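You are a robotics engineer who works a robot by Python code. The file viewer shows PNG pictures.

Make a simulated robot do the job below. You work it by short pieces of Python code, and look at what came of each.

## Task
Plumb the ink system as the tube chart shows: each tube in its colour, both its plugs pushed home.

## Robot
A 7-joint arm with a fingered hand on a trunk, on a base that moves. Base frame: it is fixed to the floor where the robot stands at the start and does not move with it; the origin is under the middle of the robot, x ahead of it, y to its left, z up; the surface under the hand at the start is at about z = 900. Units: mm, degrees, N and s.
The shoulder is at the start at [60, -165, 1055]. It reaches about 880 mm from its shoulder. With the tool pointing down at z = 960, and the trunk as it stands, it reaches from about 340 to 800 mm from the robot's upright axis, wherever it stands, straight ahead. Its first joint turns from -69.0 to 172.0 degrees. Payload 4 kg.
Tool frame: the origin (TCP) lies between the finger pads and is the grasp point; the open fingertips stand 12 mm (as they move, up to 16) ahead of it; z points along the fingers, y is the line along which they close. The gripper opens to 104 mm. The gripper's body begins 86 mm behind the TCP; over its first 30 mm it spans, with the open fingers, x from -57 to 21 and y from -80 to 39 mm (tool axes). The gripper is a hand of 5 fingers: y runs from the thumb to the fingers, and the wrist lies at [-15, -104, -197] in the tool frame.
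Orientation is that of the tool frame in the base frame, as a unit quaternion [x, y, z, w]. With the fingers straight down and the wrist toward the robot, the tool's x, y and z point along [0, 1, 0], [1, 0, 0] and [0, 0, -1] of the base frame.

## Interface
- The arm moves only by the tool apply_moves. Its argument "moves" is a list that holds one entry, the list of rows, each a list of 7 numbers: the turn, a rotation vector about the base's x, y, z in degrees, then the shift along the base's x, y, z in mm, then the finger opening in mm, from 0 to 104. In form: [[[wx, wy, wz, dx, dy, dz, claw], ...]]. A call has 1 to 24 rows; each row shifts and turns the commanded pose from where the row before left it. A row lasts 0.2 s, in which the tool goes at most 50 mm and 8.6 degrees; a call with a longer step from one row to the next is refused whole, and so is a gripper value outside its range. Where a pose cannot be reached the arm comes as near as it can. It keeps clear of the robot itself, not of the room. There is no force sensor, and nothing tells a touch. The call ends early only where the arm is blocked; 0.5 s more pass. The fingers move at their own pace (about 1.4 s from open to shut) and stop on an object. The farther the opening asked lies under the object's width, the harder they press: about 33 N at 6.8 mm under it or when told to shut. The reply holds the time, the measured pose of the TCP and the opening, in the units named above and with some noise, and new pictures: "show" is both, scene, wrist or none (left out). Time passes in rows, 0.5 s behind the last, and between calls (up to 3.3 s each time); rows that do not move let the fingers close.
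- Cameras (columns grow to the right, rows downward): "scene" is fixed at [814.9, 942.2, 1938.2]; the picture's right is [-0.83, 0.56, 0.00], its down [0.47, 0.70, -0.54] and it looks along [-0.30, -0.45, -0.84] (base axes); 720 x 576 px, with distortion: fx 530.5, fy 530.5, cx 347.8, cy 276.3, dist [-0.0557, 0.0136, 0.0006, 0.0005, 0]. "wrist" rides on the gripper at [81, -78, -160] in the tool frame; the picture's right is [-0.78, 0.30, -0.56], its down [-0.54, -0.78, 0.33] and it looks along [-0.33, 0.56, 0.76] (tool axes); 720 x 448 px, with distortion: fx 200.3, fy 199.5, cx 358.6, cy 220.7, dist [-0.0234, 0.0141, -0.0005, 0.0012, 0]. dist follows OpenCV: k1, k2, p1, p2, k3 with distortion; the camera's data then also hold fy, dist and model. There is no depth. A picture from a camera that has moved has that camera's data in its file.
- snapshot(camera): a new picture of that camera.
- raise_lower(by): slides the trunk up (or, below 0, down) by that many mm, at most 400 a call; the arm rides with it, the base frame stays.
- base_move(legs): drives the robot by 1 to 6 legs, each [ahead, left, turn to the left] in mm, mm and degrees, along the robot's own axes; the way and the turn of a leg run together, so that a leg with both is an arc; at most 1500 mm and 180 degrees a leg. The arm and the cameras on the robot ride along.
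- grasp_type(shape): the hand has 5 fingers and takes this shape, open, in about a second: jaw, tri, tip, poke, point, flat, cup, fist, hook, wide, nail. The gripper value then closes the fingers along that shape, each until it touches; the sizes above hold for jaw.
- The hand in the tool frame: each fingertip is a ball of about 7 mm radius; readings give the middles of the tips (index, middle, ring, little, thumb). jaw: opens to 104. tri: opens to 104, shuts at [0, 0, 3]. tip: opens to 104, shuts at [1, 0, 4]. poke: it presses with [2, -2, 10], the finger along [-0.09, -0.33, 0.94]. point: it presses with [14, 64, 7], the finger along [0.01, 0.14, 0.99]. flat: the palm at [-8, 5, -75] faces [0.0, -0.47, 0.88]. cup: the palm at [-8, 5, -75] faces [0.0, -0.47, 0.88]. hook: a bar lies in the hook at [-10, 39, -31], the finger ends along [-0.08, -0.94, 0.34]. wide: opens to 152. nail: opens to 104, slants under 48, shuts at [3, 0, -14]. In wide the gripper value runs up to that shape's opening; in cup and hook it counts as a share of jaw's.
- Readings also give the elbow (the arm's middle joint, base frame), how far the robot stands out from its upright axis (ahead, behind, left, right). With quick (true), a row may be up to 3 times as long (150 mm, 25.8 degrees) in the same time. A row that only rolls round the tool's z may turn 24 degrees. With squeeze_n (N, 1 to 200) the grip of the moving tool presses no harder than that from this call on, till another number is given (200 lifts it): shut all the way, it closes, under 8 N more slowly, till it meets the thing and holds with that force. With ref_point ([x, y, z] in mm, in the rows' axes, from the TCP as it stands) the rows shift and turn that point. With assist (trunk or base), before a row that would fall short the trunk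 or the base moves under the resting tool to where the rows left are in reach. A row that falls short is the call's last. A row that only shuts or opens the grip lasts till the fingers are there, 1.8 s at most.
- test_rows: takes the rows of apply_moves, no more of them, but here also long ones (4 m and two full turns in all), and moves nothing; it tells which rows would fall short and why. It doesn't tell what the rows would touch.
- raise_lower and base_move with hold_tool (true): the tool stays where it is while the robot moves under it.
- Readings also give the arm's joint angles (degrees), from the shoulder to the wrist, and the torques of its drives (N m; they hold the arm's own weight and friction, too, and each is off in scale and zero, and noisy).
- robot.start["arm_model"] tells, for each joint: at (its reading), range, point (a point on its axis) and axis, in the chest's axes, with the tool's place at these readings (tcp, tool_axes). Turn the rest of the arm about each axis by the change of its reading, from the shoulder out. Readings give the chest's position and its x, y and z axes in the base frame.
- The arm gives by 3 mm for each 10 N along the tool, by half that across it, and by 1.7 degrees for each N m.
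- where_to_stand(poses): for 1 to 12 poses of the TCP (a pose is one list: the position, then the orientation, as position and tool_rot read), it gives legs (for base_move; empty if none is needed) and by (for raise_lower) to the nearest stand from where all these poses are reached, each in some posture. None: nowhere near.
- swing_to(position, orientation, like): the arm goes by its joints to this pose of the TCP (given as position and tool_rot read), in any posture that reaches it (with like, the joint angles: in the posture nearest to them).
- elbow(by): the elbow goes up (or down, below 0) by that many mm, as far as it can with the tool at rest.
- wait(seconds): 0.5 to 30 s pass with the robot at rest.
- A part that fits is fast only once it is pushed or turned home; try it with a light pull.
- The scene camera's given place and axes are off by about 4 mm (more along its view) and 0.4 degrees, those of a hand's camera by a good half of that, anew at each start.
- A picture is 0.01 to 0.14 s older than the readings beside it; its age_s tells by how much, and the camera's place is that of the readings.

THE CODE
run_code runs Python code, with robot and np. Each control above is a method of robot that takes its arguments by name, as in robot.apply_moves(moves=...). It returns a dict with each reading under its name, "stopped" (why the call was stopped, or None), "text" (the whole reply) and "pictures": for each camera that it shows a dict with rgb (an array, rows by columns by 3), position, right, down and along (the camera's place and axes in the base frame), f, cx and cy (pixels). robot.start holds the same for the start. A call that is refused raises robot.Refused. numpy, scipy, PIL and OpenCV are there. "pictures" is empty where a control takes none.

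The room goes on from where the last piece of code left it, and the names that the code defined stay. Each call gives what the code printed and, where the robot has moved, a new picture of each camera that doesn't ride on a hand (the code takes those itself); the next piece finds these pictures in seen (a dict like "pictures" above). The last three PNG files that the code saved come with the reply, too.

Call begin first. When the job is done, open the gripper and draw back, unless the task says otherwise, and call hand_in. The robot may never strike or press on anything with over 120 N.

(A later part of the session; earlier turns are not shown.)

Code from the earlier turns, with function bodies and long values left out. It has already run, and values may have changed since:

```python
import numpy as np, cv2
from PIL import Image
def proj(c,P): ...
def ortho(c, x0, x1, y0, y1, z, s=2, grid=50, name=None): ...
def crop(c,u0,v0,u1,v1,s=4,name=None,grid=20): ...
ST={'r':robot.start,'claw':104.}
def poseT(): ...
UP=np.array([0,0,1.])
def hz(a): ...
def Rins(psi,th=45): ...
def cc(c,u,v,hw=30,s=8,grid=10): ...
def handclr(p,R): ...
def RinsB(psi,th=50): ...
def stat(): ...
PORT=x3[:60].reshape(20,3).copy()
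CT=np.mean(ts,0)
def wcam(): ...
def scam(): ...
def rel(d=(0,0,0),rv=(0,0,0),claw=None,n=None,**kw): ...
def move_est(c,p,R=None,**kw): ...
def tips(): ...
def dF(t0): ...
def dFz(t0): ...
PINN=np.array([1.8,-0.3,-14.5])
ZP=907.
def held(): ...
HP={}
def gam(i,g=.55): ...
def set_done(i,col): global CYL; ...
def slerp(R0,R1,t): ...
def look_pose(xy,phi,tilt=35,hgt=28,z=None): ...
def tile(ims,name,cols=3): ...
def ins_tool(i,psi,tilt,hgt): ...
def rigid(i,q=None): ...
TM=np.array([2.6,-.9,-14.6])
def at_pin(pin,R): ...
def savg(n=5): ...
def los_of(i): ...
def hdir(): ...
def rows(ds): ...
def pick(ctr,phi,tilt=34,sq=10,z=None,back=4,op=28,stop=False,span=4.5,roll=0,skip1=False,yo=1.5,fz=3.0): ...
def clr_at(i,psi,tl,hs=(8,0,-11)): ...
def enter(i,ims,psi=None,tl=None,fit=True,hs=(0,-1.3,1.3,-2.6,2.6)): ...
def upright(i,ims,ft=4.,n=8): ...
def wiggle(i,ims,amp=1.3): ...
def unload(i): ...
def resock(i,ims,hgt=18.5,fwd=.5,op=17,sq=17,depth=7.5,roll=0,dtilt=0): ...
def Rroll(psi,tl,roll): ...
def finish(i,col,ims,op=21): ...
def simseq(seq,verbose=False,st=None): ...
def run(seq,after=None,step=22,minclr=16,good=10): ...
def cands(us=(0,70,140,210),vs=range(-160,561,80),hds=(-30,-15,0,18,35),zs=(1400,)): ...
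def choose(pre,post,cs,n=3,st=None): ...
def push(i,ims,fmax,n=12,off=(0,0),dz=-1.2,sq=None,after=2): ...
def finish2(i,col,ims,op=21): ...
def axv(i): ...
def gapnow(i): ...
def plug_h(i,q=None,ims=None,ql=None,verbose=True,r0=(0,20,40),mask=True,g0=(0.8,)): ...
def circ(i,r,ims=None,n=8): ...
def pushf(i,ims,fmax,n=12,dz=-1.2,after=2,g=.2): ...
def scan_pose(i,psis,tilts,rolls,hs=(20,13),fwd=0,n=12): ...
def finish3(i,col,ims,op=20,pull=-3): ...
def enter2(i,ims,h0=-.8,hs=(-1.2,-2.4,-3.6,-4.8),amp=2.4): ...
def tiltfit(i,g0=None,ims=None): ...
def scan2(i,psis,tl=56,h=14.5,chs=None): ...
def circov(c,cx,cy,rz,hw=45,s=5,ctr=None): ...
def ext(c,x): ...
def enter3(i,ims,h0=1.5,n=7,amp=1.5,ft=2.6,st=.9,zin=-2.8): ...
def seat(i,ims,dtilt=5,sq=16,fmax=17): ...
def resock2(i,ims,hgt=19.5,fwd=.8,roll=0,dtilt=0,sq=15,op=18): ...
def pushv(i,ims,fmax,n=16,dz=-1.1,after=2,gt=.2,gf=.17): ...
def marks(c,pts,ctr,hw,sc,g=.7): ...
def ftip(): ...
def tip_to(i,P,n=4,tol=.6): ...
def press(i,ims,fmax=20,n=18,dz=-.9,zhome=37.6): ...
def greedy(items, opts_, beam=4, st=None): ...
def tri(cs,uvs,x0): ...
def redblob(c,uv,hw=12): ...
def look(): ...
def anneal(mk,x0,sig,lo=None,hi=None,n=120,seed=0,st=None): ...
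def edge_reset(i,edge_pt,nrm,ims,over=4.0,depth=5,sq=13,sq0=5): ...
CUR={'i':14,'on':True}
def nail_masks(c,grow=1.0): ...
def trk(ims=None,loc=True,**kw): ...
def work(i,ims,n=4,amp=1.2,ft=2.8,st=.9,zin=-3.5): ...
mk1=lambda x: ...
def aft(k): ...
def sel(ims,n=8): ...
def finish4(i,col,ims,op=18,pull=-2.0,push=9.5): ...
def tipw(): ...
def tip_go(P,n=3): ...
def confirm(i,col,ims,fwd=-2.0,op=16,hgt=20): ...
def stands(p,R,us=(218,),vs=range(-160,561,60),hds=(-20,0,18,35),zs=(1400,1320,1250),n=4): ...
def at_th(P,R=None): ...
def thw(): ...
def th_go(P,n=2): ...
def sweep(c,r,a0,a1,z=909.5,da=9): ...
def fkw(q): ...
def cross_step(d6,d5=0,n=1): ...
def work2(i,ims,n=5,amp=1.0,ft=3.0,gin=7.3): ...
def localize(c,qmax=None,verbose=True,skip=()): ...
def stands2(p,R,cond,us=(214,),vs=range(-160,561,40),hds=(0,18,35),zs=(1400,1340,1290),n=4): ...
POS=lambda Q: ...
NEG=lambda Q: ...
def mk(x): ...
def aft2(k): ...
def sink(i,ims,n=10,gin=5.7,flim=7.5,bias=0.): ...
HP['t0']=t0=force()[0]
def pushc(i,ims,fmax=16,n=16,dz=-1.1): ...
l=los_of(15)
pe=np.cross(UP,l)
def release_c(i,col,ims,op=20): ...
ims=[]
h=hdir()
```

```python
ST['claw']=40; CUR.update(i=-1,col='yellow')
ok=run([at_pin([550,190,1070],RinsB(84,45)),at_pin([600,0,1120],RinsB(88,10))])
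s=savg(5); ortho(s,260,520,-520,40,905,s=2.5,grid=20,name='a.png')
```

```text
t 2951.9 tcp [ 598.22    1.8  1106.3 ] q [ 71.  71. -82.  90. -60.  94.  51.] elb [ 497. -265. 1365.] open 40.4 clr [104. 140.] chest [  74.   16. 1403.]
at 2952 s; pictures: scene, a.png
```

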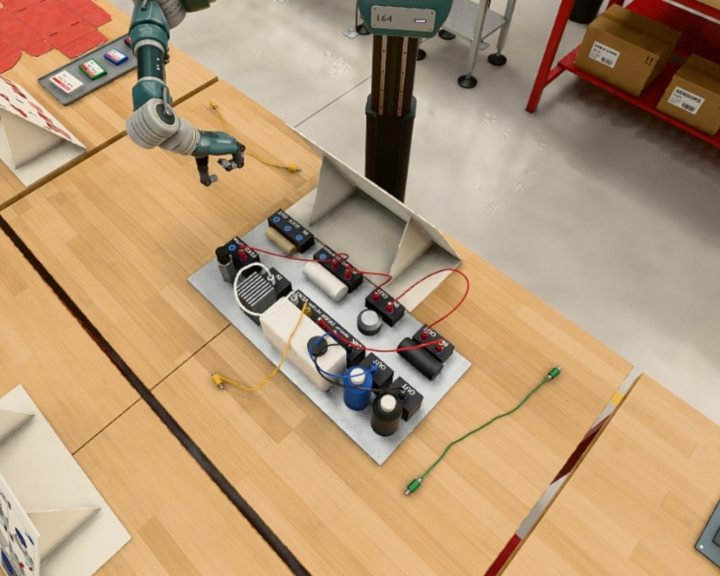

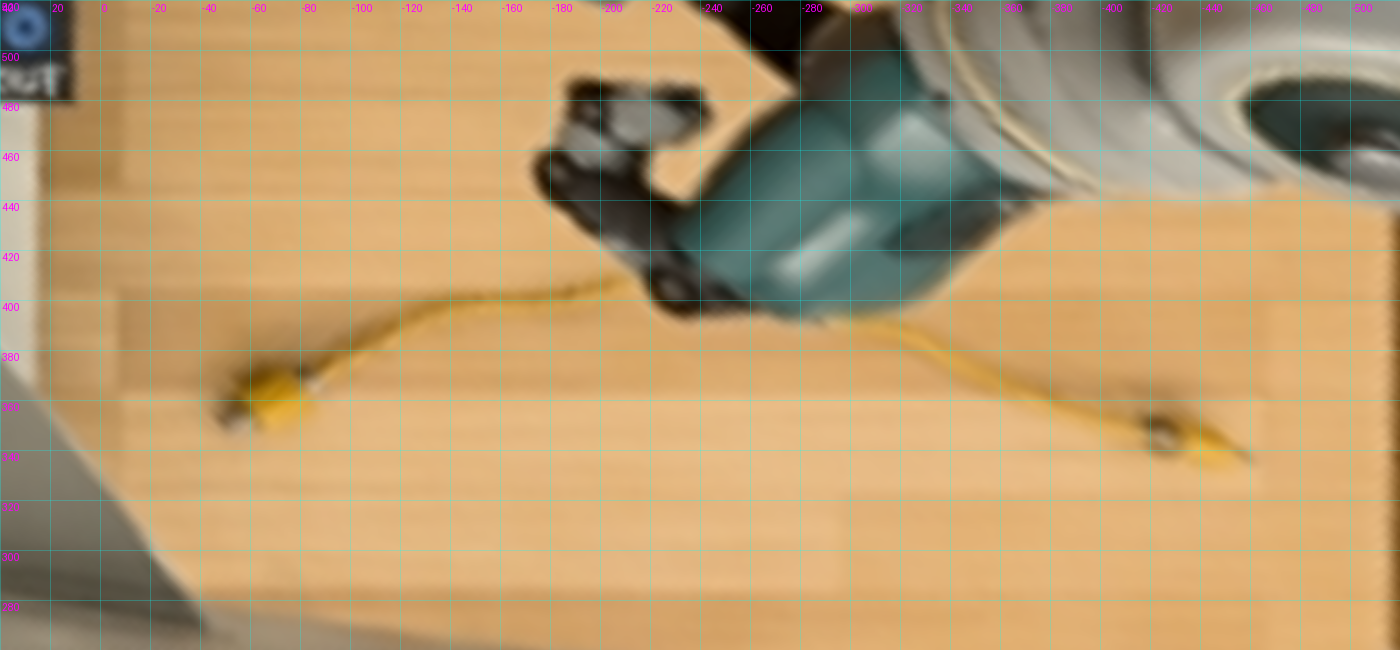

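```python
import inspect
s=savg(5)
Image.fromarray(s['rgb']).resize((1440,1152),Image.BICUBIC).save('sc.png')
ortho(s,230,1020,-520,880,907,s=1.3,grid=100,name='or.png')
```

```text
at 2952 s; pictures: sc.png, or.png
```

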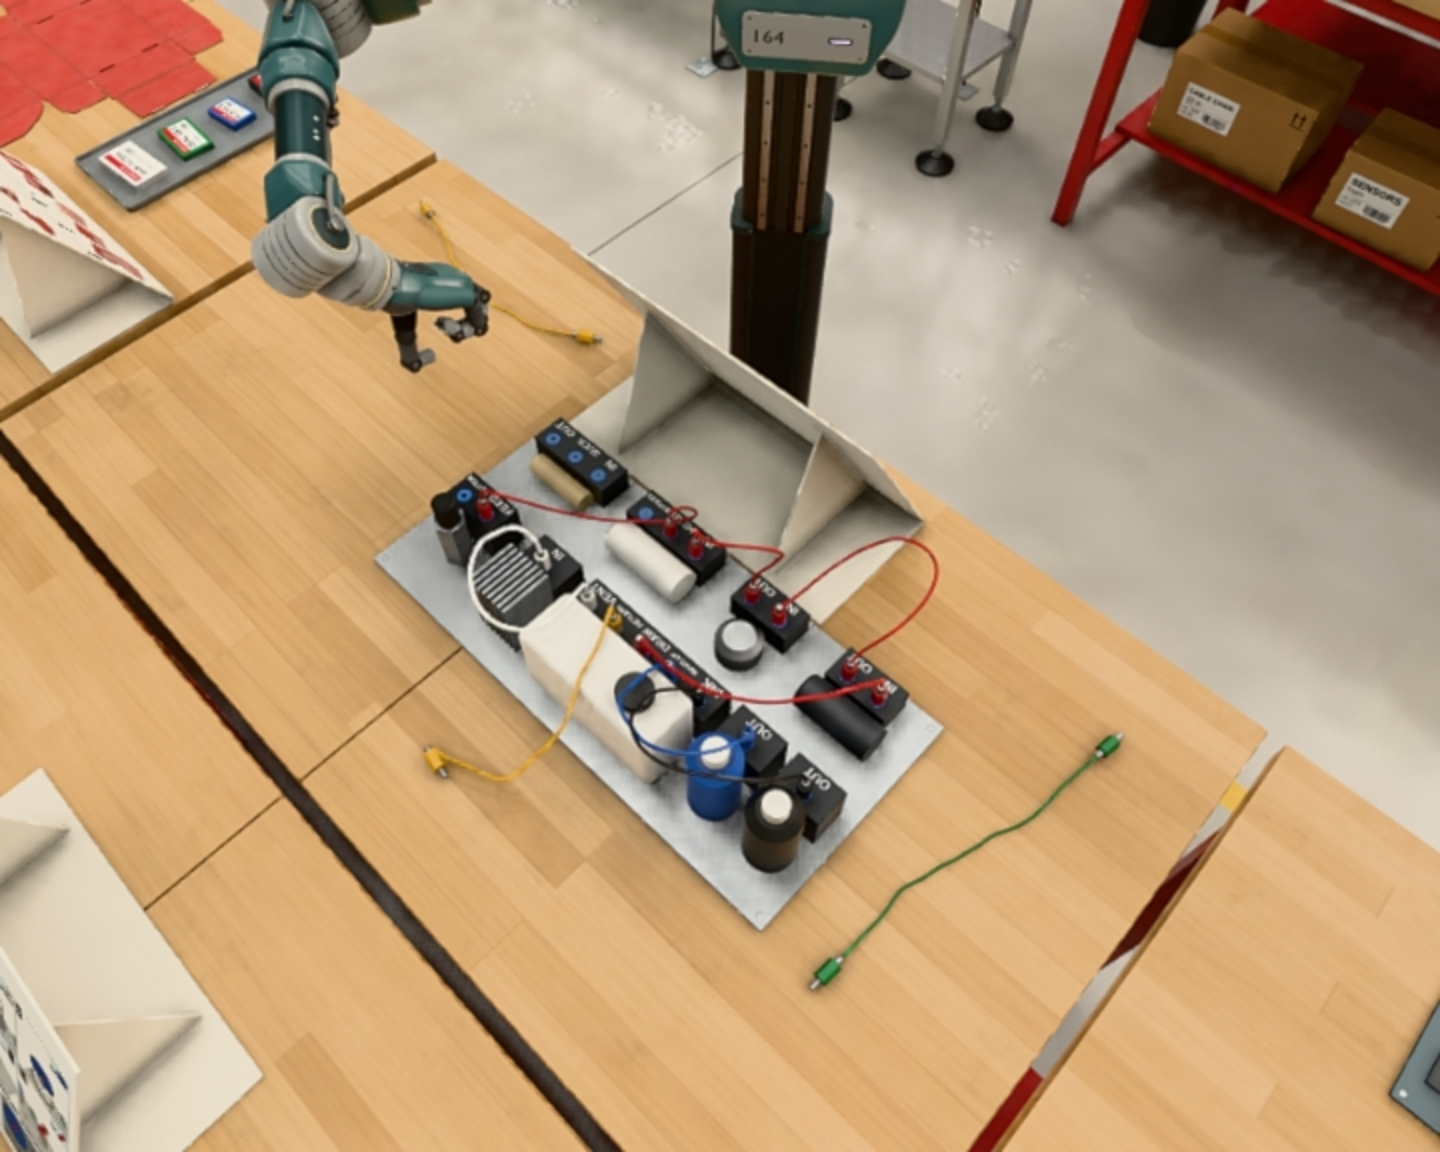

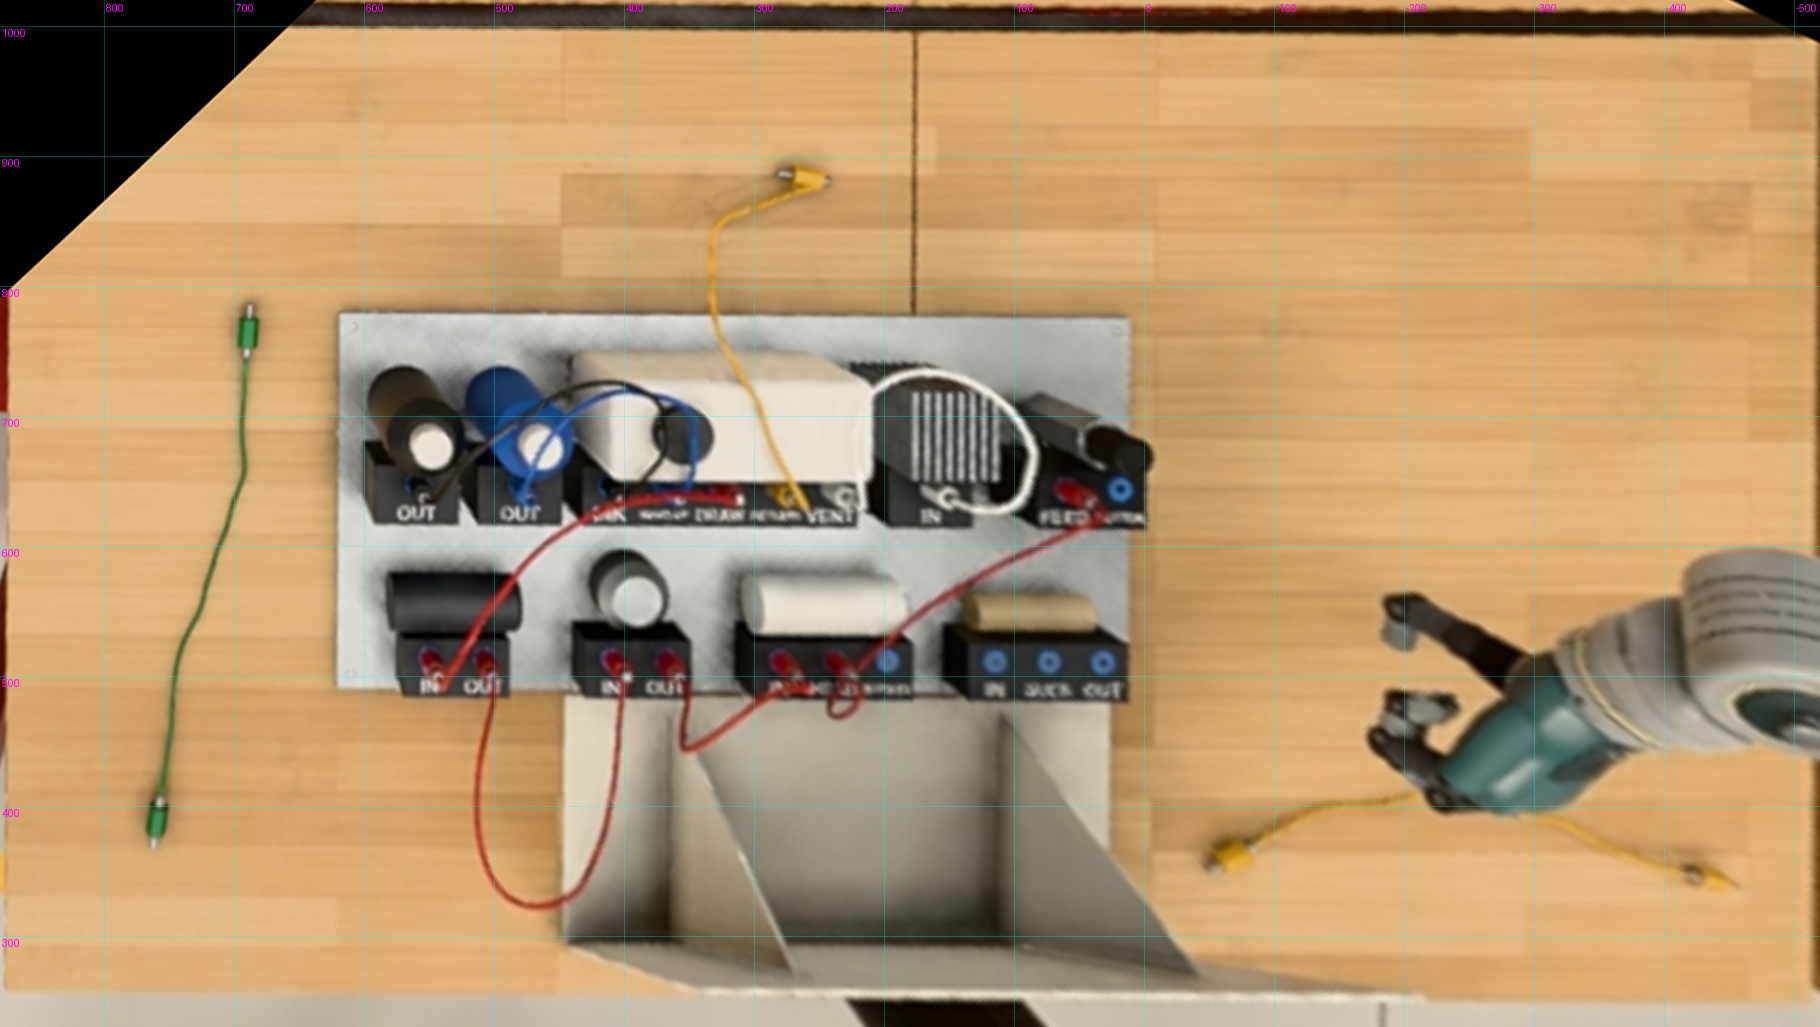

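```python
print(PINN,TM,CT)
p,R=look_pose((341,-437),-105,33); print(p)
o=stands2(p,R,POS,us=(-200,-150,-100,-50,0,50,100),vs=(-165,-100,-30),hds=(-30,-15,0,15,35),zs=(1400,1340,1300),n=12)
p,R=look_pose((360,-66),115,33); print(p)
o=stands2(p,R,lambda Q:Q[:,0]>-999,us=(-200,-150,-100,-50,0,50,100),vs=(-165,-100,-30),hds=(-30,-15,0,15,35),zs=(1400,1340,1300),n=5)
ortho(s,290,450,-500,-20,907,s=3.5,grid=50,name='or.png')
```

```text
[  1.8  -0.3 -14.5] [  2.6  -0.9 -14.6] [  80.25  -75.76 -154.47]
[ 352.92 -442.33  921.86]
   s 45 (50, -30, 35, 1340) [ -7. 101. -65. 101. -75.  65.  53.] clr 131
   s 43 (50, -100, 35, 1400) [-11.  86. -52.  99. -85.  73.  66.] clr 131
   s 43 (0, -30, 35, 1340) [ -9.  97. -55.  93. -74.  73.  50.] clr 131
   s 43 (0, -30, 35, 1300) [-13. 105. -54.  98. -68.  71.  48.] clr 131
   s 42 (0, -30, 35, 1400) [  6.  87. -69.  83. -79.  75.  50.] clr 131
   s 41 (0, -100, 35, 1300) [-17. 103. -42. 105. -71.  76.  60.] clr 131
   s 40 (0, -100, 35, 1400) [ 38.  84. -97.  90. -80.  77.  61.] clr 131
   s 40 (50, -165, 35, 1400) [ 18.  82. -76. 103. -86.  77.  76.] clr 131
   s 40 (50, -30, 35, 1300) [ -8. 108. -65. 106. -71.  64.  51.] clr 131
   s 39 (-50, -30, 35, 1300) [-26. 103. -37.  88. -66.  78.  44.] clr 131
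   s 38 (0, -100, 35, 1340) [-19.  94. -38. 100. -77.  79.  62.] clr 131
   s 38 (-50, -30, 35, 1400) [  42.   83. -103.   73.  -76.   79.   45.] clr 131
[347.44 -69.58 921.86]
   s 64 (-200, -165, 15, 1400) [ 46.  42. -80.  82.  63. -18.  43.] clr 131
   s 63 (-200, -30, 0, 1400) [ 45.  38. -74.  74.  98. -28.  -4.] clr 131
   s 62 (-200, -30, 15, 1400) [ 33.  55. -65.  84. 100. -22.  -1.] clr 131
   s 62 (-200, -100, 15, 1400) [ 44.  50. -80.  84.  81. -16.  24.] clr 131
   s 62 (-200, -30, 0, 1340) [ 55.  43. -83.  84.  96. -27.   8.] clr 131
at 2952 s; pictures: or.png
```

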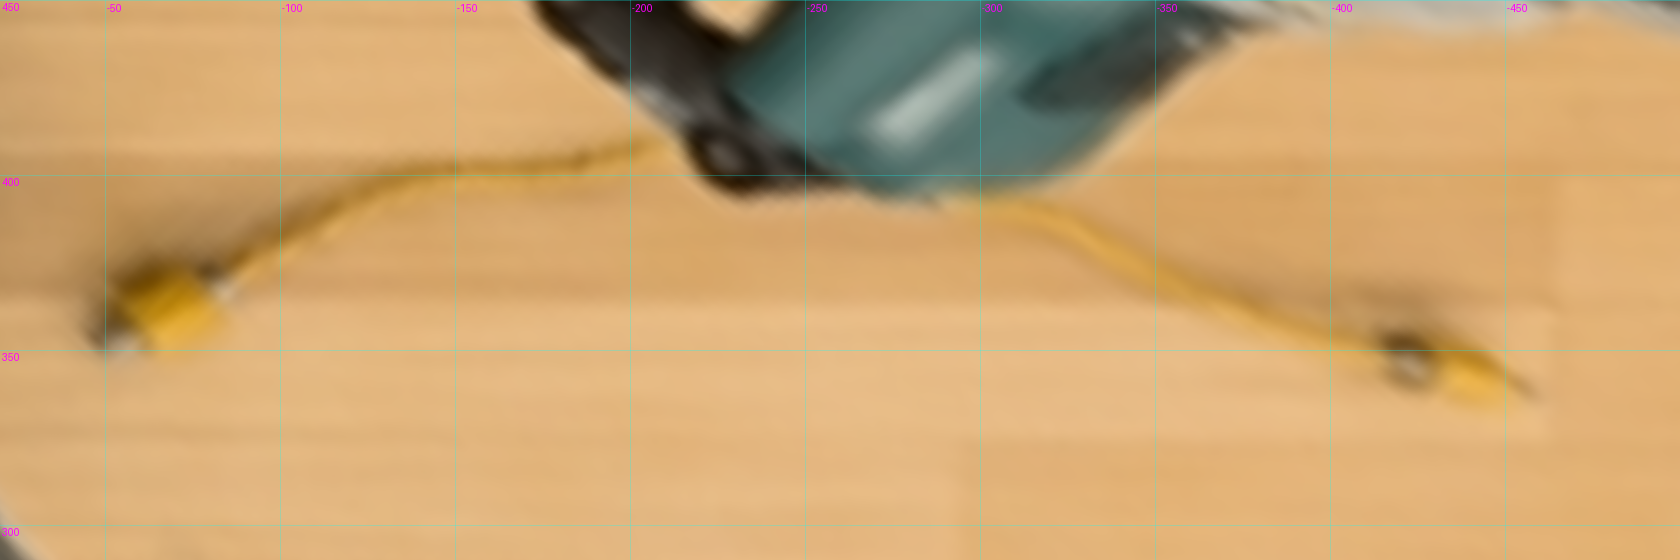

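```python
ortho(s,100,1000,-1000,-300,902,s=1.3,grid=100,name='or.png')
lp=look_pose((341,-437),-105,33)
def mk(x): return [at_pin([580,-130,1130],RinsB(x[0],x[1])),('b',50,-30,35,1400),at_pin([450,-300,1100],slerp(RinsB(x[0],x[1]),lp[1],.6)),(lp[0]+[0,0,70],lp[1]),lp]
print(simseq(mk([85,30]),True)[0])
```

```text
[ 580. -130. 1130.] q[ 63.  94. -84.  90. -45.  89.  18.] clr 113 fing 161 marg 23 j6 89 err 0.0 score 23.3
   ('b', 50, -30, 35, 1400) q[ 66.  86. -82.  88. -47.  89.  25.] clr 167 fing 0 marg 25 j6 89 err 0.1 score 23.3
   [ 450. -300. 1100.] q[ 58. 105. -88. 108. -68.  92.  46.] clr 170 fing 192 marg 23 j6 89 err 0.0 score 23.3
   [ 355. -436. 1005.] q[  45.  102. -107.  102.  -83.   76.   55.] clr 150 fing 98 marg 25 j6 76 err 0.0 score 23.3
   [ 355. -436.  935.] q[  42.   90. -113.   92.  -79.   66.   54.] clr 80 fing 28 marg 34 j6 66 err 0.0 score 23.4
23.756044413966176
at 2952 s; pictures: or.png
```

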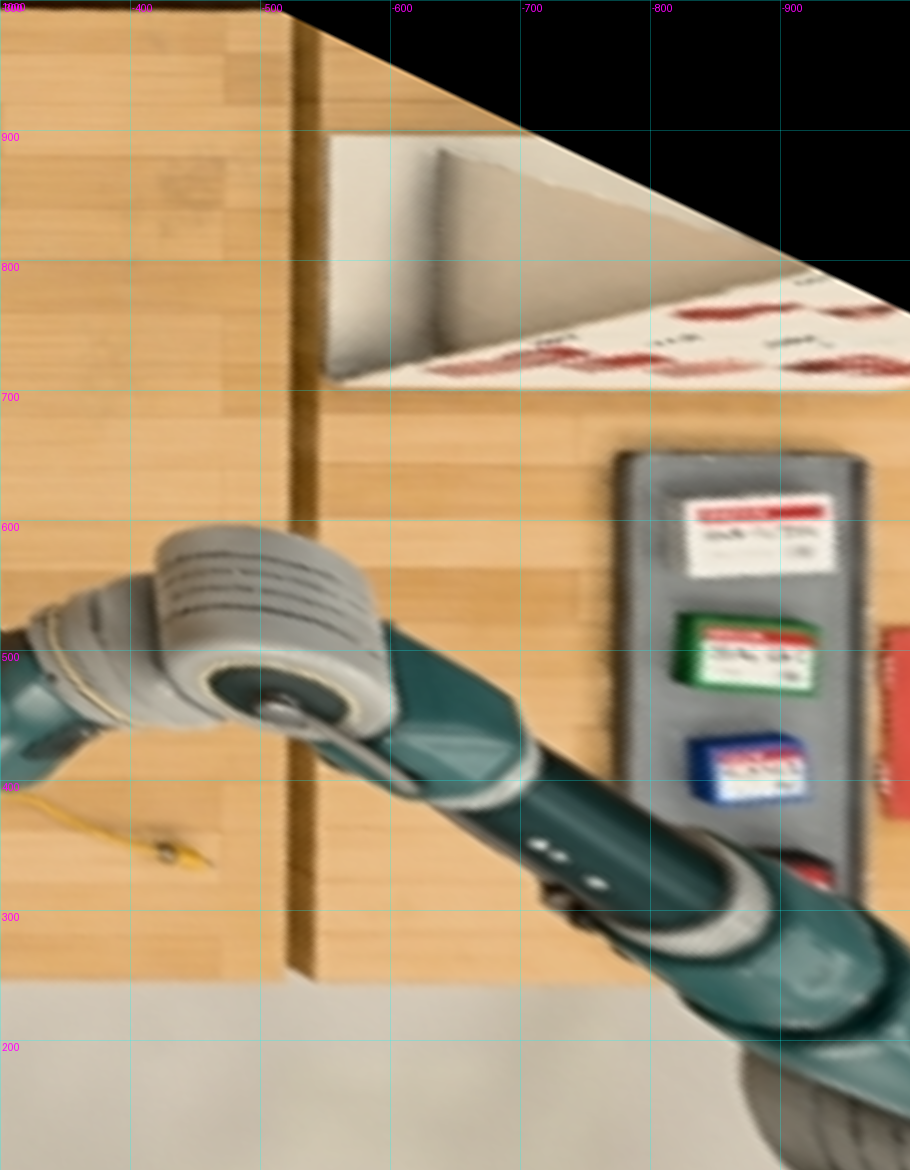

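```python
seq=mk([85,30]); run(seq[:-1],step=22)
c=wcam(); s=scam()
tile([Image.fromarray(c['rgb']),Image.fromarray(s['rgb'])],'a.png',2)
ortho(c,280,420,-500,-360,907,s=6,grid=20,name='or.png')
```

```text
t 2961.2 tcp [ 352.38 -444.57  991.  ] q [  38.  101. -102.  104.  -82.   74.   56.] elb [ 360. -428. 1437.] open 40.4 clr [149.  96.] chest [  51.  -38. 1401.]
at 2961 s; pictures: scene, a.png, or.png
```

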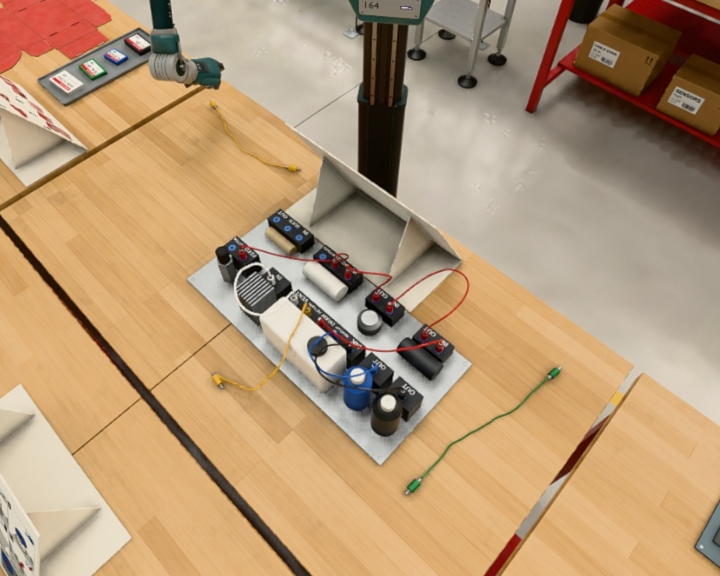

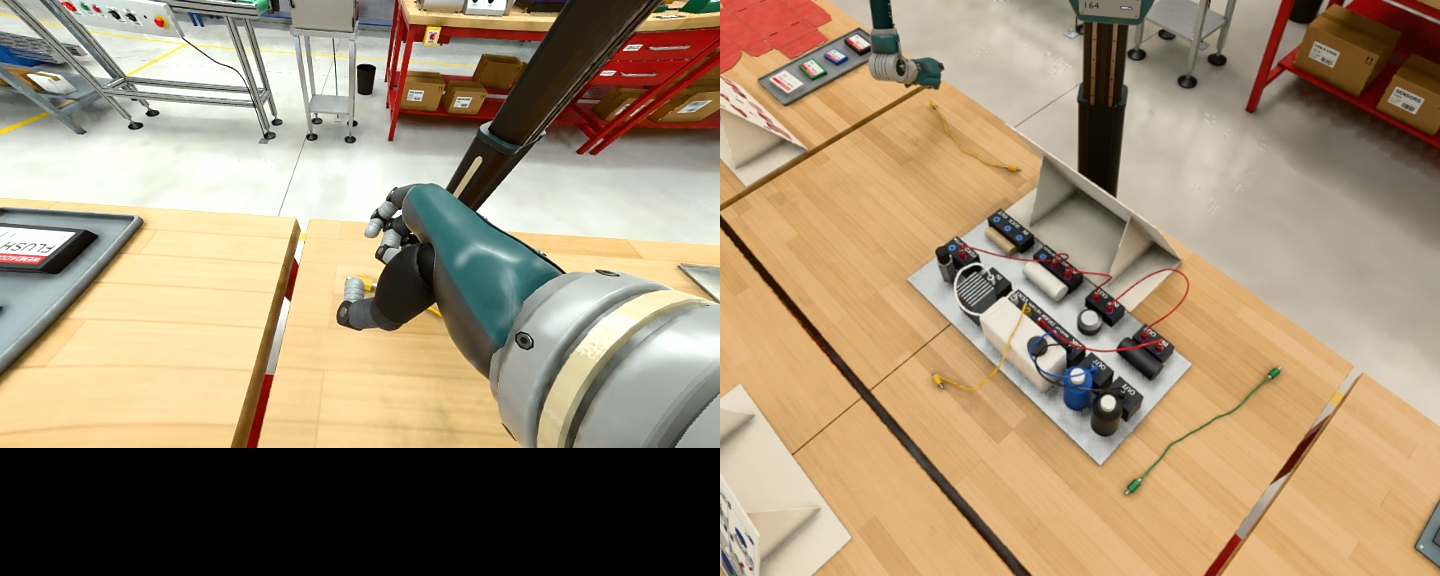

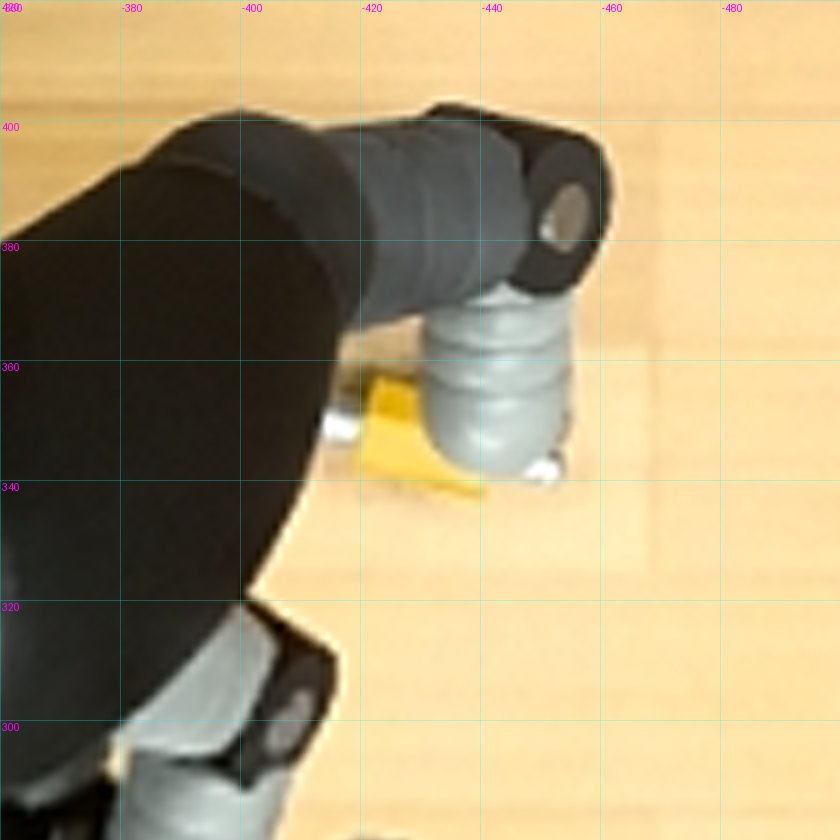

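```python
lp=look_pose((346,-431),-104,33); move_est(wcam(),*lp); rel()
c=wcam(); ortho(c,310,390,-470,-390,907,s=8,grid=10,name='or.png')
ok=pick(np.array([346,-431,ZP]),-104,tilt=33,roll=0,yo=0,fz=4.5,back=3.5); print(ok); stat()
```

```text
fit1 [ 345.03 -431.51 -103.61    0.21] 10.7
fit2 [ 346.5  -432.24 -102.1     2.47] 9.6
touch [0.5 0.5 1.1 0.7 2.8 4.5 8.7] pin [ 346.17 -428.69  908.41]
fit3 [ 346.99 -432.44 -105.09    0.93] 9.6 in tool [  4.33  -1.88 -10.94]
(10.8, [2.8, 11.5, -13.3], [3.3, -14.1, -14.7])
(9.4, [3.9, 12.3, -13.1], [3.3, -14.1, -14.7])
  fit2 [(69, -5.0, 65), (64, -2.5, 63), (59, 0.0, 63), (55, 2.5, 66), (50, 5.0, 74), (45, 7.5, 85)]
  grip: along 3.3 shallow 3.8 theta 60.7 yaw -0.4 off flats 25
     tip [23.42 -1.05  1.47]
True
t 2974.4 tcp [ 347.04 -435.73  904.4 ] q [  33.   87. -105.   93.  -83.   64.   58.] elb [ 398. -403. 1371.] open 9.4 clr [63. 11.] chest [  51.  -38. 1402.]
at 2974 s; pictures: scene, or.png, pk.png
```

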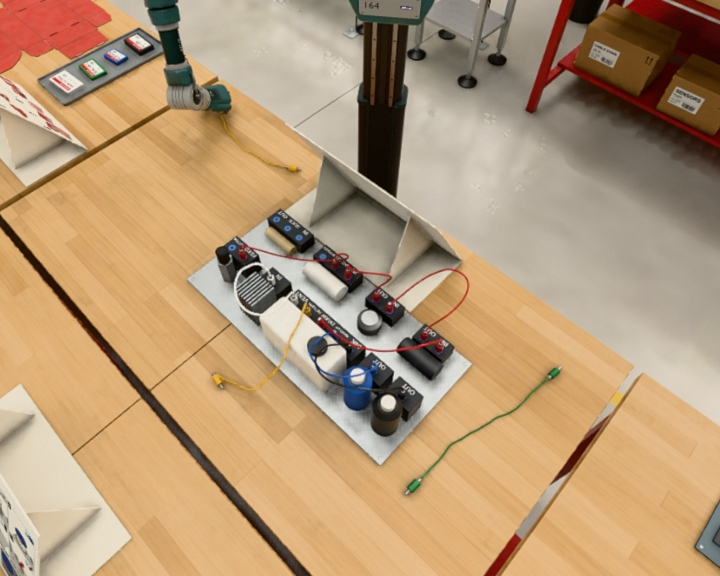

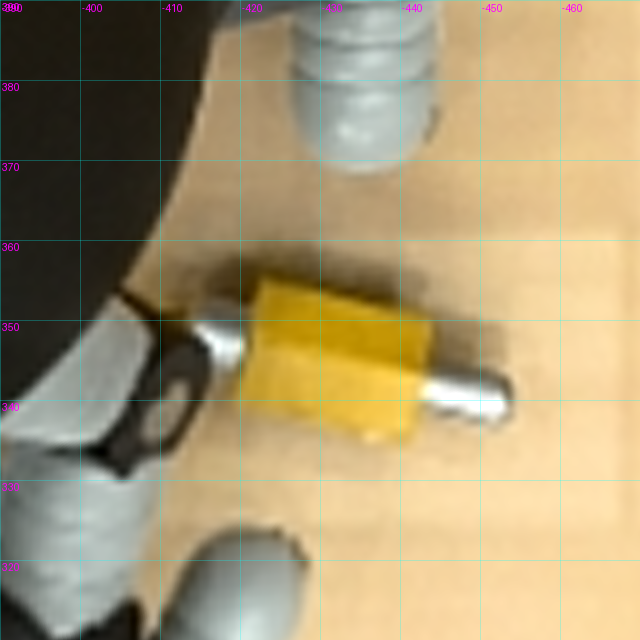

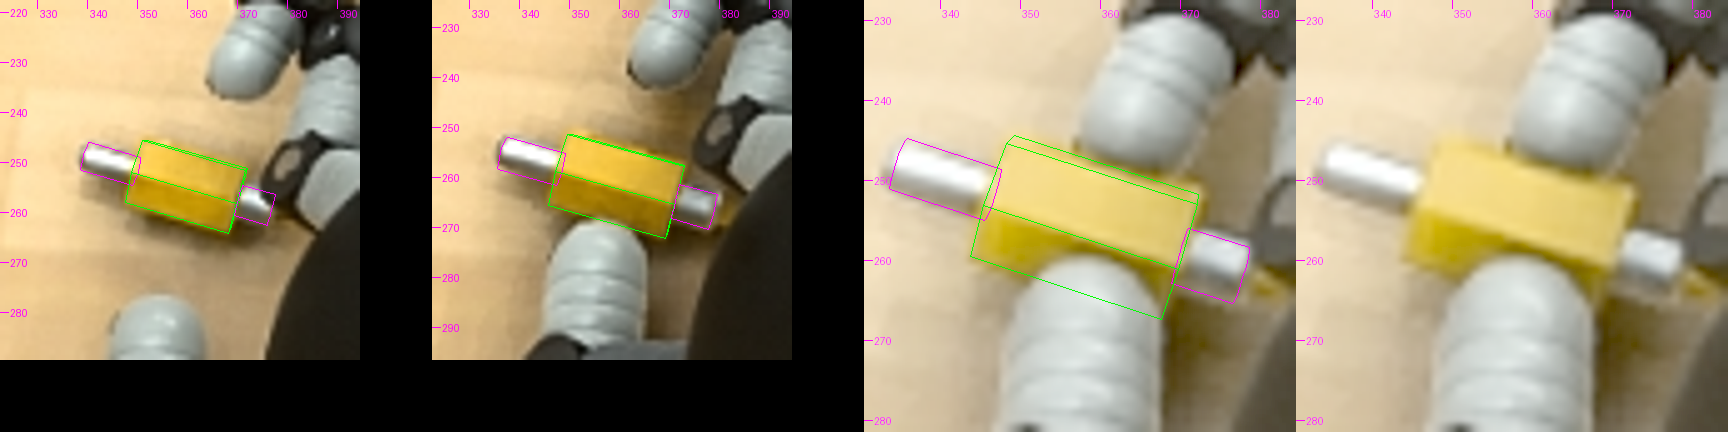

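```python
rel(claw=0,squeeze_n=12,n=1); print(tips())
for phi in (-120,-105,-90,-70):
  for v in (-40,-70,-100):
    o=[]
    for u in (440,480,520,560,600,640):
        R=Rins(phi,33); p=np.array([u,v,ZP])-3.5*hz(phi)-R@PINN; b,c=handclr(p,R); o.append((u,int(b[17:].min()),int(np.min(c))))
    print(phi,v,o)
scan_pose(16,(60,70,80,90,100),(55,60),(0,),n=10)
scan_pose(17,(60,70,80,90,100),(55,60),(0,),n=10)
```

```text
(9.5, [2.9, 12.4, -12.6], [3.3, -14.1, -14.7])
-120 -40 [(440, 7, 58), (480, 6, 65), (520, 15, 87), (560, 1, 112), (600, -5, 135), (640, 0, 164)]
-120 -70 [(440, 28, 88), (480, 28, 93), (520, 36, 110), (560, 26, 135), (600, 23, 158), (640, 25, 184)]
-120 -100 [(440, 43, 112), (480, 43, 122), (520, 43, 136), (560, 43, 157), (600, 43, 184), (640, 43, 206)]
-105 -40 [(440, 6, 55), (480, 1, 57), (520, 6, 73), (560, -6, 100), (600, -16, 133), (640, -16, 164)]
-105 -70 [(440, 21, 84), (480, 18, 87), (520, 21, 99), (560, 13, 121), (600, 10, 149), (640, 10, 182)]
-105 -100 [(440, 43, 102), (480, 43, 116), (520, 43, 126), (560, 38, 144), (600, 38, 169), (640, 40, 199)]
-90 -40 [(440, 16, 42), (480, 0, 57), (520, 0, 66), (560, -6, 88), (600, -18, 118), (640, -22, 152)]
-90 -70 [(440, 22, 67), (480, 11, 83), (520, 11, 94), (560, 1, 111), (600, -7, 137), (640, 2, 167)]
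-90 -100 [(440, 36, 90), (480, 35, 111), (520, 35, 123), (560, 19, 137), (600, 12, 159), (640, 23, 186)]
-70 -40 [(440, 31, 11), (480, 6, 37), (520, 0, 62), (560, 4, 84), (600, -1, 108), (640, -24, 138)]
-70 -70 [(440, 31, 20), (480, 14, 56), (520, 9, 86), (560, 12, 111), (600, -2, 130), (640, -12, 156)]
-70 -100 [(440, 38, 38), (480, 28, 68), (520, 28, 103), (560, 32, 133), (600, 5, 155), (640, -6, 178)]
5.2 80 55 0 [3, 3, 8, 26, 27, 26, 23, 43, 53, 50, 70, 48, 5, 25, 28, 36, 39] 32.0 63.0
5.2 70 55 0 [3, 3, 8, 27, 29, 26, 23, 39, 50, 50, 69, 48, 5, 25, 25, 35, 39] 16.0 58.0
5.1 60 55 0 [3, 3, 7, 27, 31, 26, 23, 36, 48, 49, 66, 49, 7, 25, 25, 35, 39] 15.0 48.0
4.7 80 60 0 [3, 3, 8, 25, 25, 26, 22, 42, 55, 53, 68, 45, 5, 24, 24, 31, 34] 22.0 58.0
1.9 90 55 0 [3, 3, 8, 24, 27, 26, 23, 43, 55, 51, 70, 48, 5, 23, 28, 39, 39] 6.0 65.0
1.3 90 60 0 [3, 3, 8, 23, 23, 25, 22, 42, 58, 54, 68, 45, 5, 22, 27, 34, 34] 4.0 63.0
0.7 70 60 0 [3, 3, 7, 26, 26, 26, 22, 41, 53, 52, 68, 45, 5, 23, 22, 30, 34] 2.0 53.0
0.6 60 60 0 [3, 3, 7, 26, 28, 26, 22, 38, 50, 52, 68, 46, 7, 22, 21, 30, 34] 2.0 42.0
-3.2 100 55 0 [3, 3, 8, 22, 25, 26, 23, 43, 57, 51, 70, 48, 5, 22, 26, 43, 39] -10.0 65.0
-8.4 100 60 0 [3, 3, 7, 20, 21, 25, 22, 42, 60, 54, 68, 45, 5, 20, 24, 39, 34] -25.0 63.0
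3.2 100 55 0 [3, 3, 7, 21, 24, 26, 23, 42, 60, 59, 70, 47, 16, 30, 30, 42, 38] 37.0 19.0
3.2 100 60 0 [3, 3, 7, 20, 20, 25, 22, 42, 60, 58, 68, 44, 16, 28, 28, 38, 33] 33.0 19.0
2.8 70 55 0 [3, 3, 8, 27, 28, 26, 23, 42, 60, 59, 70, 48, 12, 23, 24, 34, 38] 46.0 17.0
2.8 80 55 0 [3, 3, 8, 26, 26, 26, 23, 42, 60, 59, 70, 47, 14, 25, 25, 36, 38] 46.0 17.0
2.7 90 55 0 [3, 3, 8, 24, 24, 26, 23, 42, 60, 59, 70, 47, 16, 27, 28, 39, 38] 46.0 16.0
2.6 80 60 0 [3, 3, 8, 25, 23, 25, 22, 42, 60, 58, 68, 44, 14, 23, 22, 31, 33] 39.0 16.0
2.6 60 55 0 [3, 3, 7, 27, 30, 26, 23, 42, 60, 59, 70, 48, 10, 22, 24, 34, 38] 46.0 15.0
2.5 70 60 0 [3, 3, 7, 26, 26, 25, 22, 42, 60, 58, 68, 45, 12, 21, 21, 30, 33] 39.0 15.0
2.5 90 60 0 [3, 3, 7, 23, 21, 25, 22, 42, 60, 58, 68, 44, 15, 25, 25, 34, 33] 40.0 15.0
2.1 60 60 0 [3, 3, 7, 26, 28, 25, 22, 42, 60, 58, 68, 46, 9, 19, 20, 30, 33] 39.0 13.0
at 2975 s; pictures: scene
```

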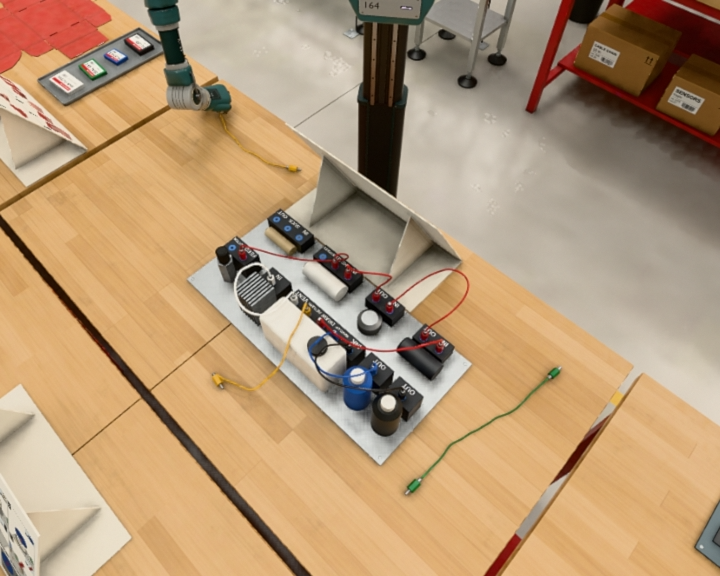

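```python
R0=poseT()[1]; R16=RinsB(78,56)
def mk(x): return [at_pin([380,-380,1000],slerp(R0,R16,.2)),at_pin([430,-290,1130],slerp(R0,R16,.45)),at_pin([490,-230,1240],slerp(R0,R16,.65)),at_pin([510,-210,1295],slerp(R0,R16,x[0]/100)),
  at_pin([480,-150,1215],RinsB(x[1],x[2])),at_pin([490,-60,1150],RinsB(x[3],x[4])),('b',x[5],x[6],35,1400),at_pin([530,60,1090],RinsB(80,56)),at_pin([530,170,1030],R16),ins_tool(16,78,56,30)]
x=[75,80,50,82,55,60,-24]
print(simseq(mk(x),True)[0])
```

```text
[ 380. -380. 1000.] q[ 40. 102. -97. 104. -74.  70.  42.] clr 88 fing 31 marg 40 j6 66 err 0.0 score 23.5
   [ 430. -290. 1130.] q[ 52. 114. -83. 112. -56.  84.  33.] clr 186 fing 114 marg 31 j6 72 err 0.0 score 23.4
   [ 490. -230. 1240.] q[ 60. 112. -69. 105. -41.  96.  32.] clr 243 fing 244 marg 19 j6 87 err 0.0 score 23.3
   [ 510. -210. 1295.] q[ 64. 110. -63. 101. -34. 100.  33.] clr 253 fing 359 marg 15 j6 98 err 0.0 score 19.0
   [ 480. -150. 1215.] q[ 65. 110. -83. 110. -27.  81.  11.] clr 170 fing 307 marg 20 j6 81 err 0.0 score 23.3
   [ 490.  -60. 1150.] q[ 63.  95. -89. 108. -26.  66.   5.] clr 76 fing 218 marg 34 j6 66 err 0.0 score 23.4
   ('b', 60, -24, 35, 1400) q[ 62.  98. -90. 112. -26.  66.   4.] clr 76 fing 0 marg 32 j6 66 err 0.0 score 23.4
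   [ 530.   60. 1090.] q[ 61.  76. -91. 101. -27.  53.   8.] clr 35 fing 137 marg 34 j6 53 err 0.0 score 17.0
   [ 530.  170. 1030.] q[ 59.  58. -92.  91. -28.  42.  10.] clr 41 fing 79 marg 44 j6 42 err 0.0 score 19.7
   [527. 215. 998.] q[ 58.  49. -92.  83. -28.  41.   9.] clr 58 fing 39 marg 55 j6 41 err 0.0 score 23.4
17.462227360798817
at 2975 s; pictures: none, as the robot has not moved
```

```python
seq=mk(x); ims=[]
def aft2(k):
    ims.append(cc(wcam(),355,250,45,4)); return held()
run(seq[:4],aft2,step=16); trk(ims); tile(ims,'a.png',3)
s=scam(); crop(s,60,0,380,260,4,name='b.png')
```

```text
t 2985.5 tcp [ 509.21 -203.14 1283.2 ] q [ 62. 112. -63. 104. -32.  98.  33.] elb [ 299. -450. 1466.] open 10.2 clr [259. 387.] chest [  52.  -37. 1401.]
  fit2 [(79, -5.0, 118), (74, -2.5, 107), (71, 0.0, 102), (65, 2.5, 105), (61, 5.0, 111), (55, 7.5, 113)]
  grip: along 2.8 shallow 3.2 theta 70.0 yaw 0.4 off flats 21
     tip [25.41 -1.19 -2.75]
at 2989 s; pictures: scene, a.png, b.png
```

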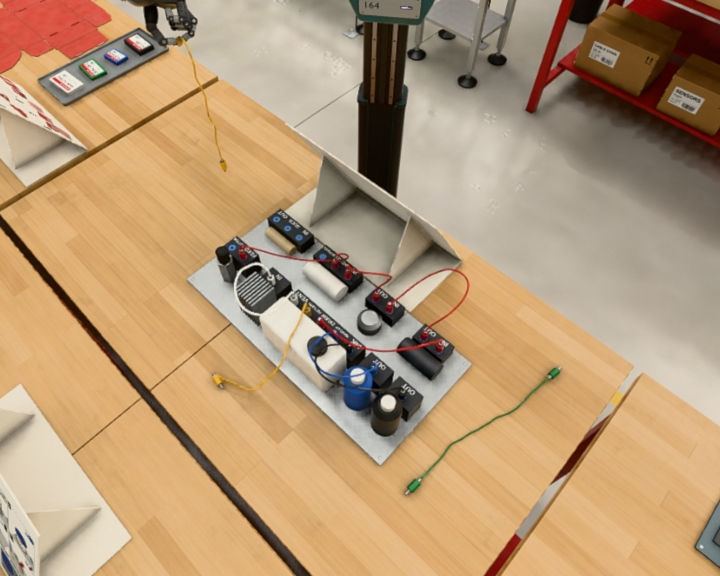

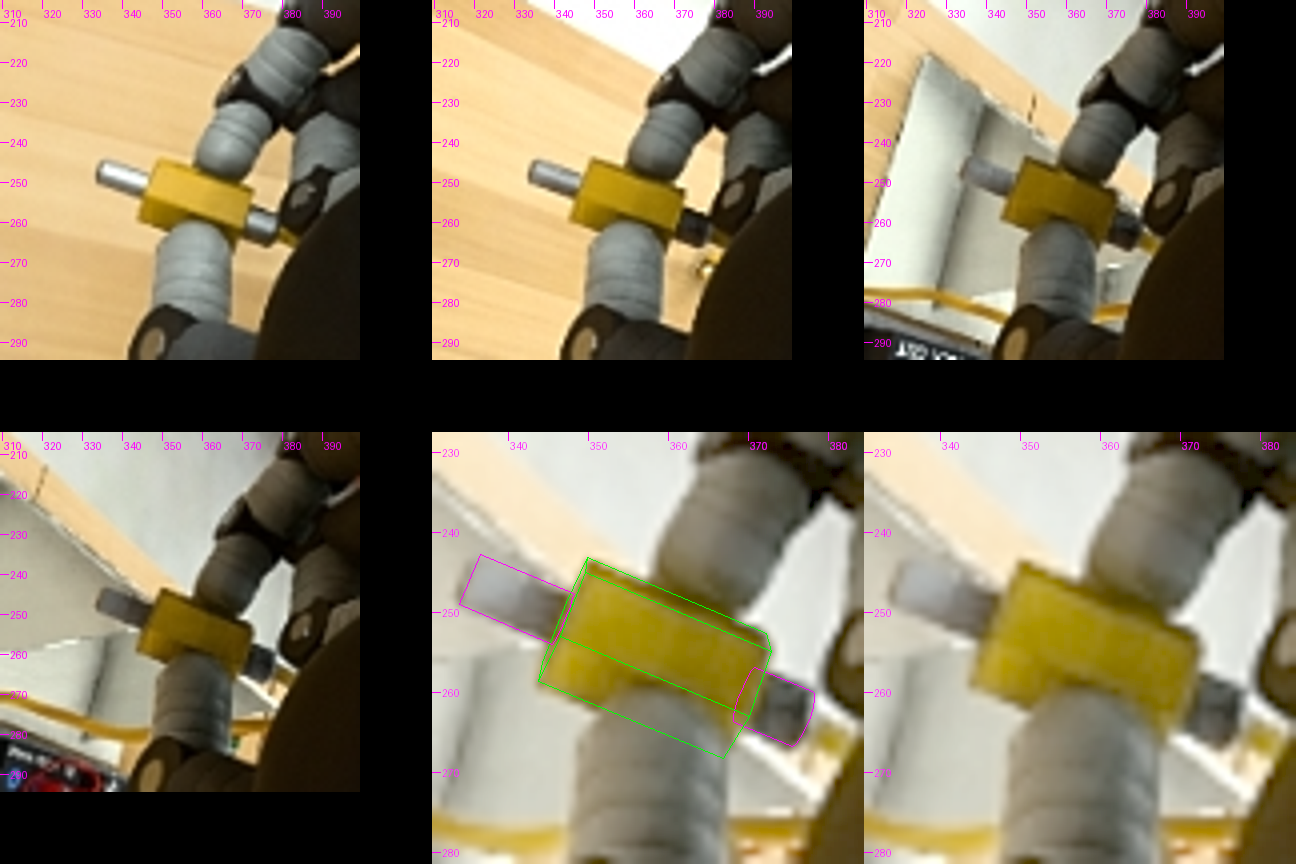

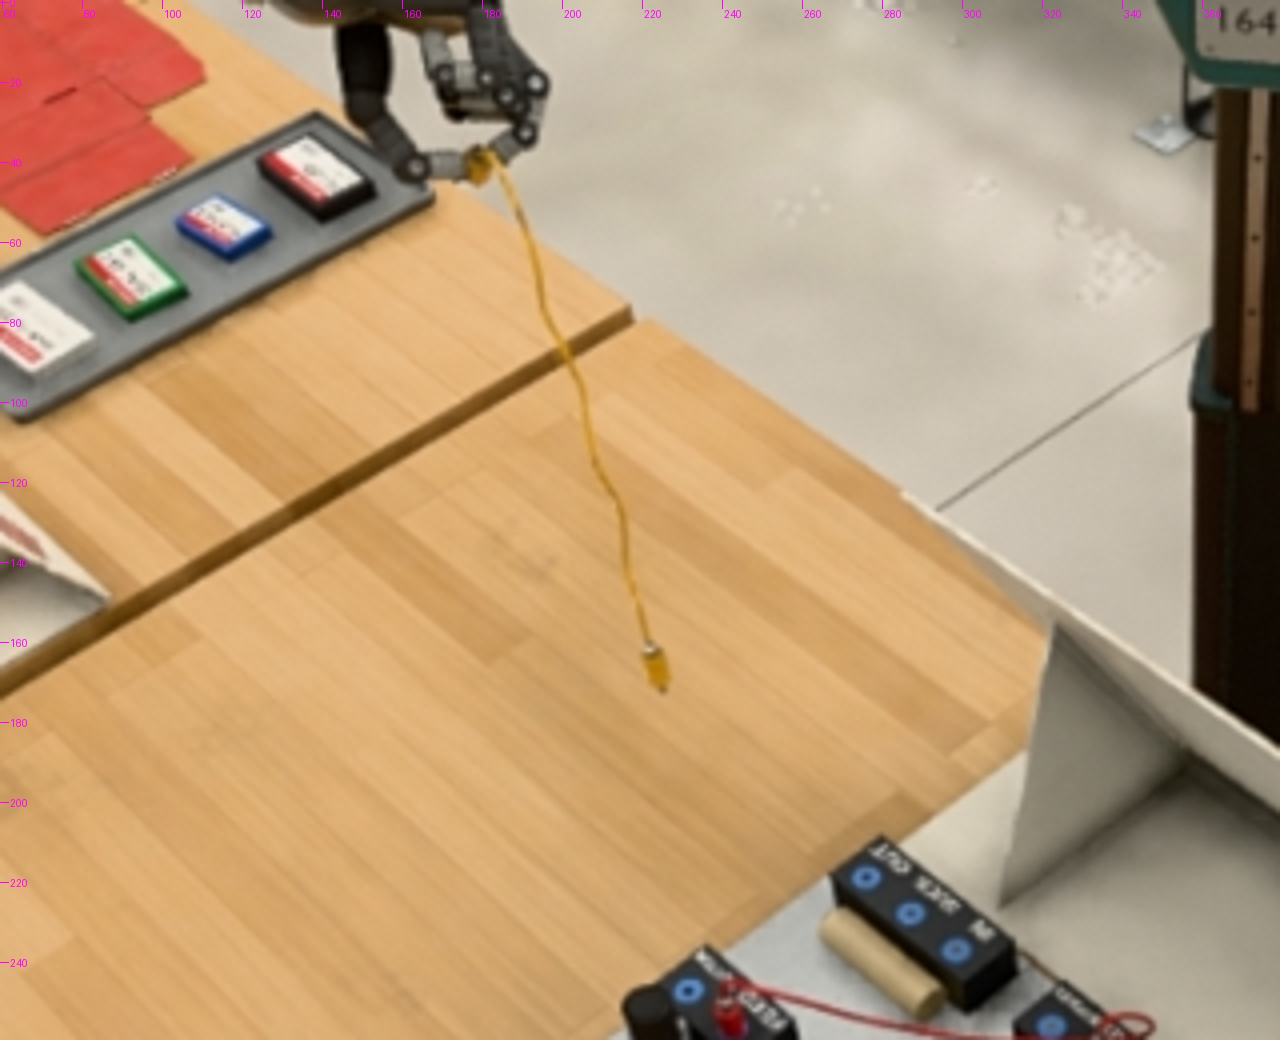

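```python
c=wcam(); Image.fromarray(c['rgb']).resize((1440,896),Image.BICUBIC).save('a.png')
for z in (920,940,960,980,1000):
    pts=np.array([[u,v,z] for u in range(400,640,2) for v in range(-260,-60,2)],float); e=np.linalg.norm(proj(s,pts)-[223,166],axis=1); P=pts[e.argmin()]; print(P,proj(c,P).round()*2)
```

```text
[ 492. -200.  920.] [360. 460.]
[ 502. -180.  940.] [388. 480.]
[ 512. -162.  960.] [414. 500.]
[ 520. -144.  980.] [442. 516.]
[ 530. -126. 1000.] [468. 534.]
at 2993 s; pictures: a.png
```

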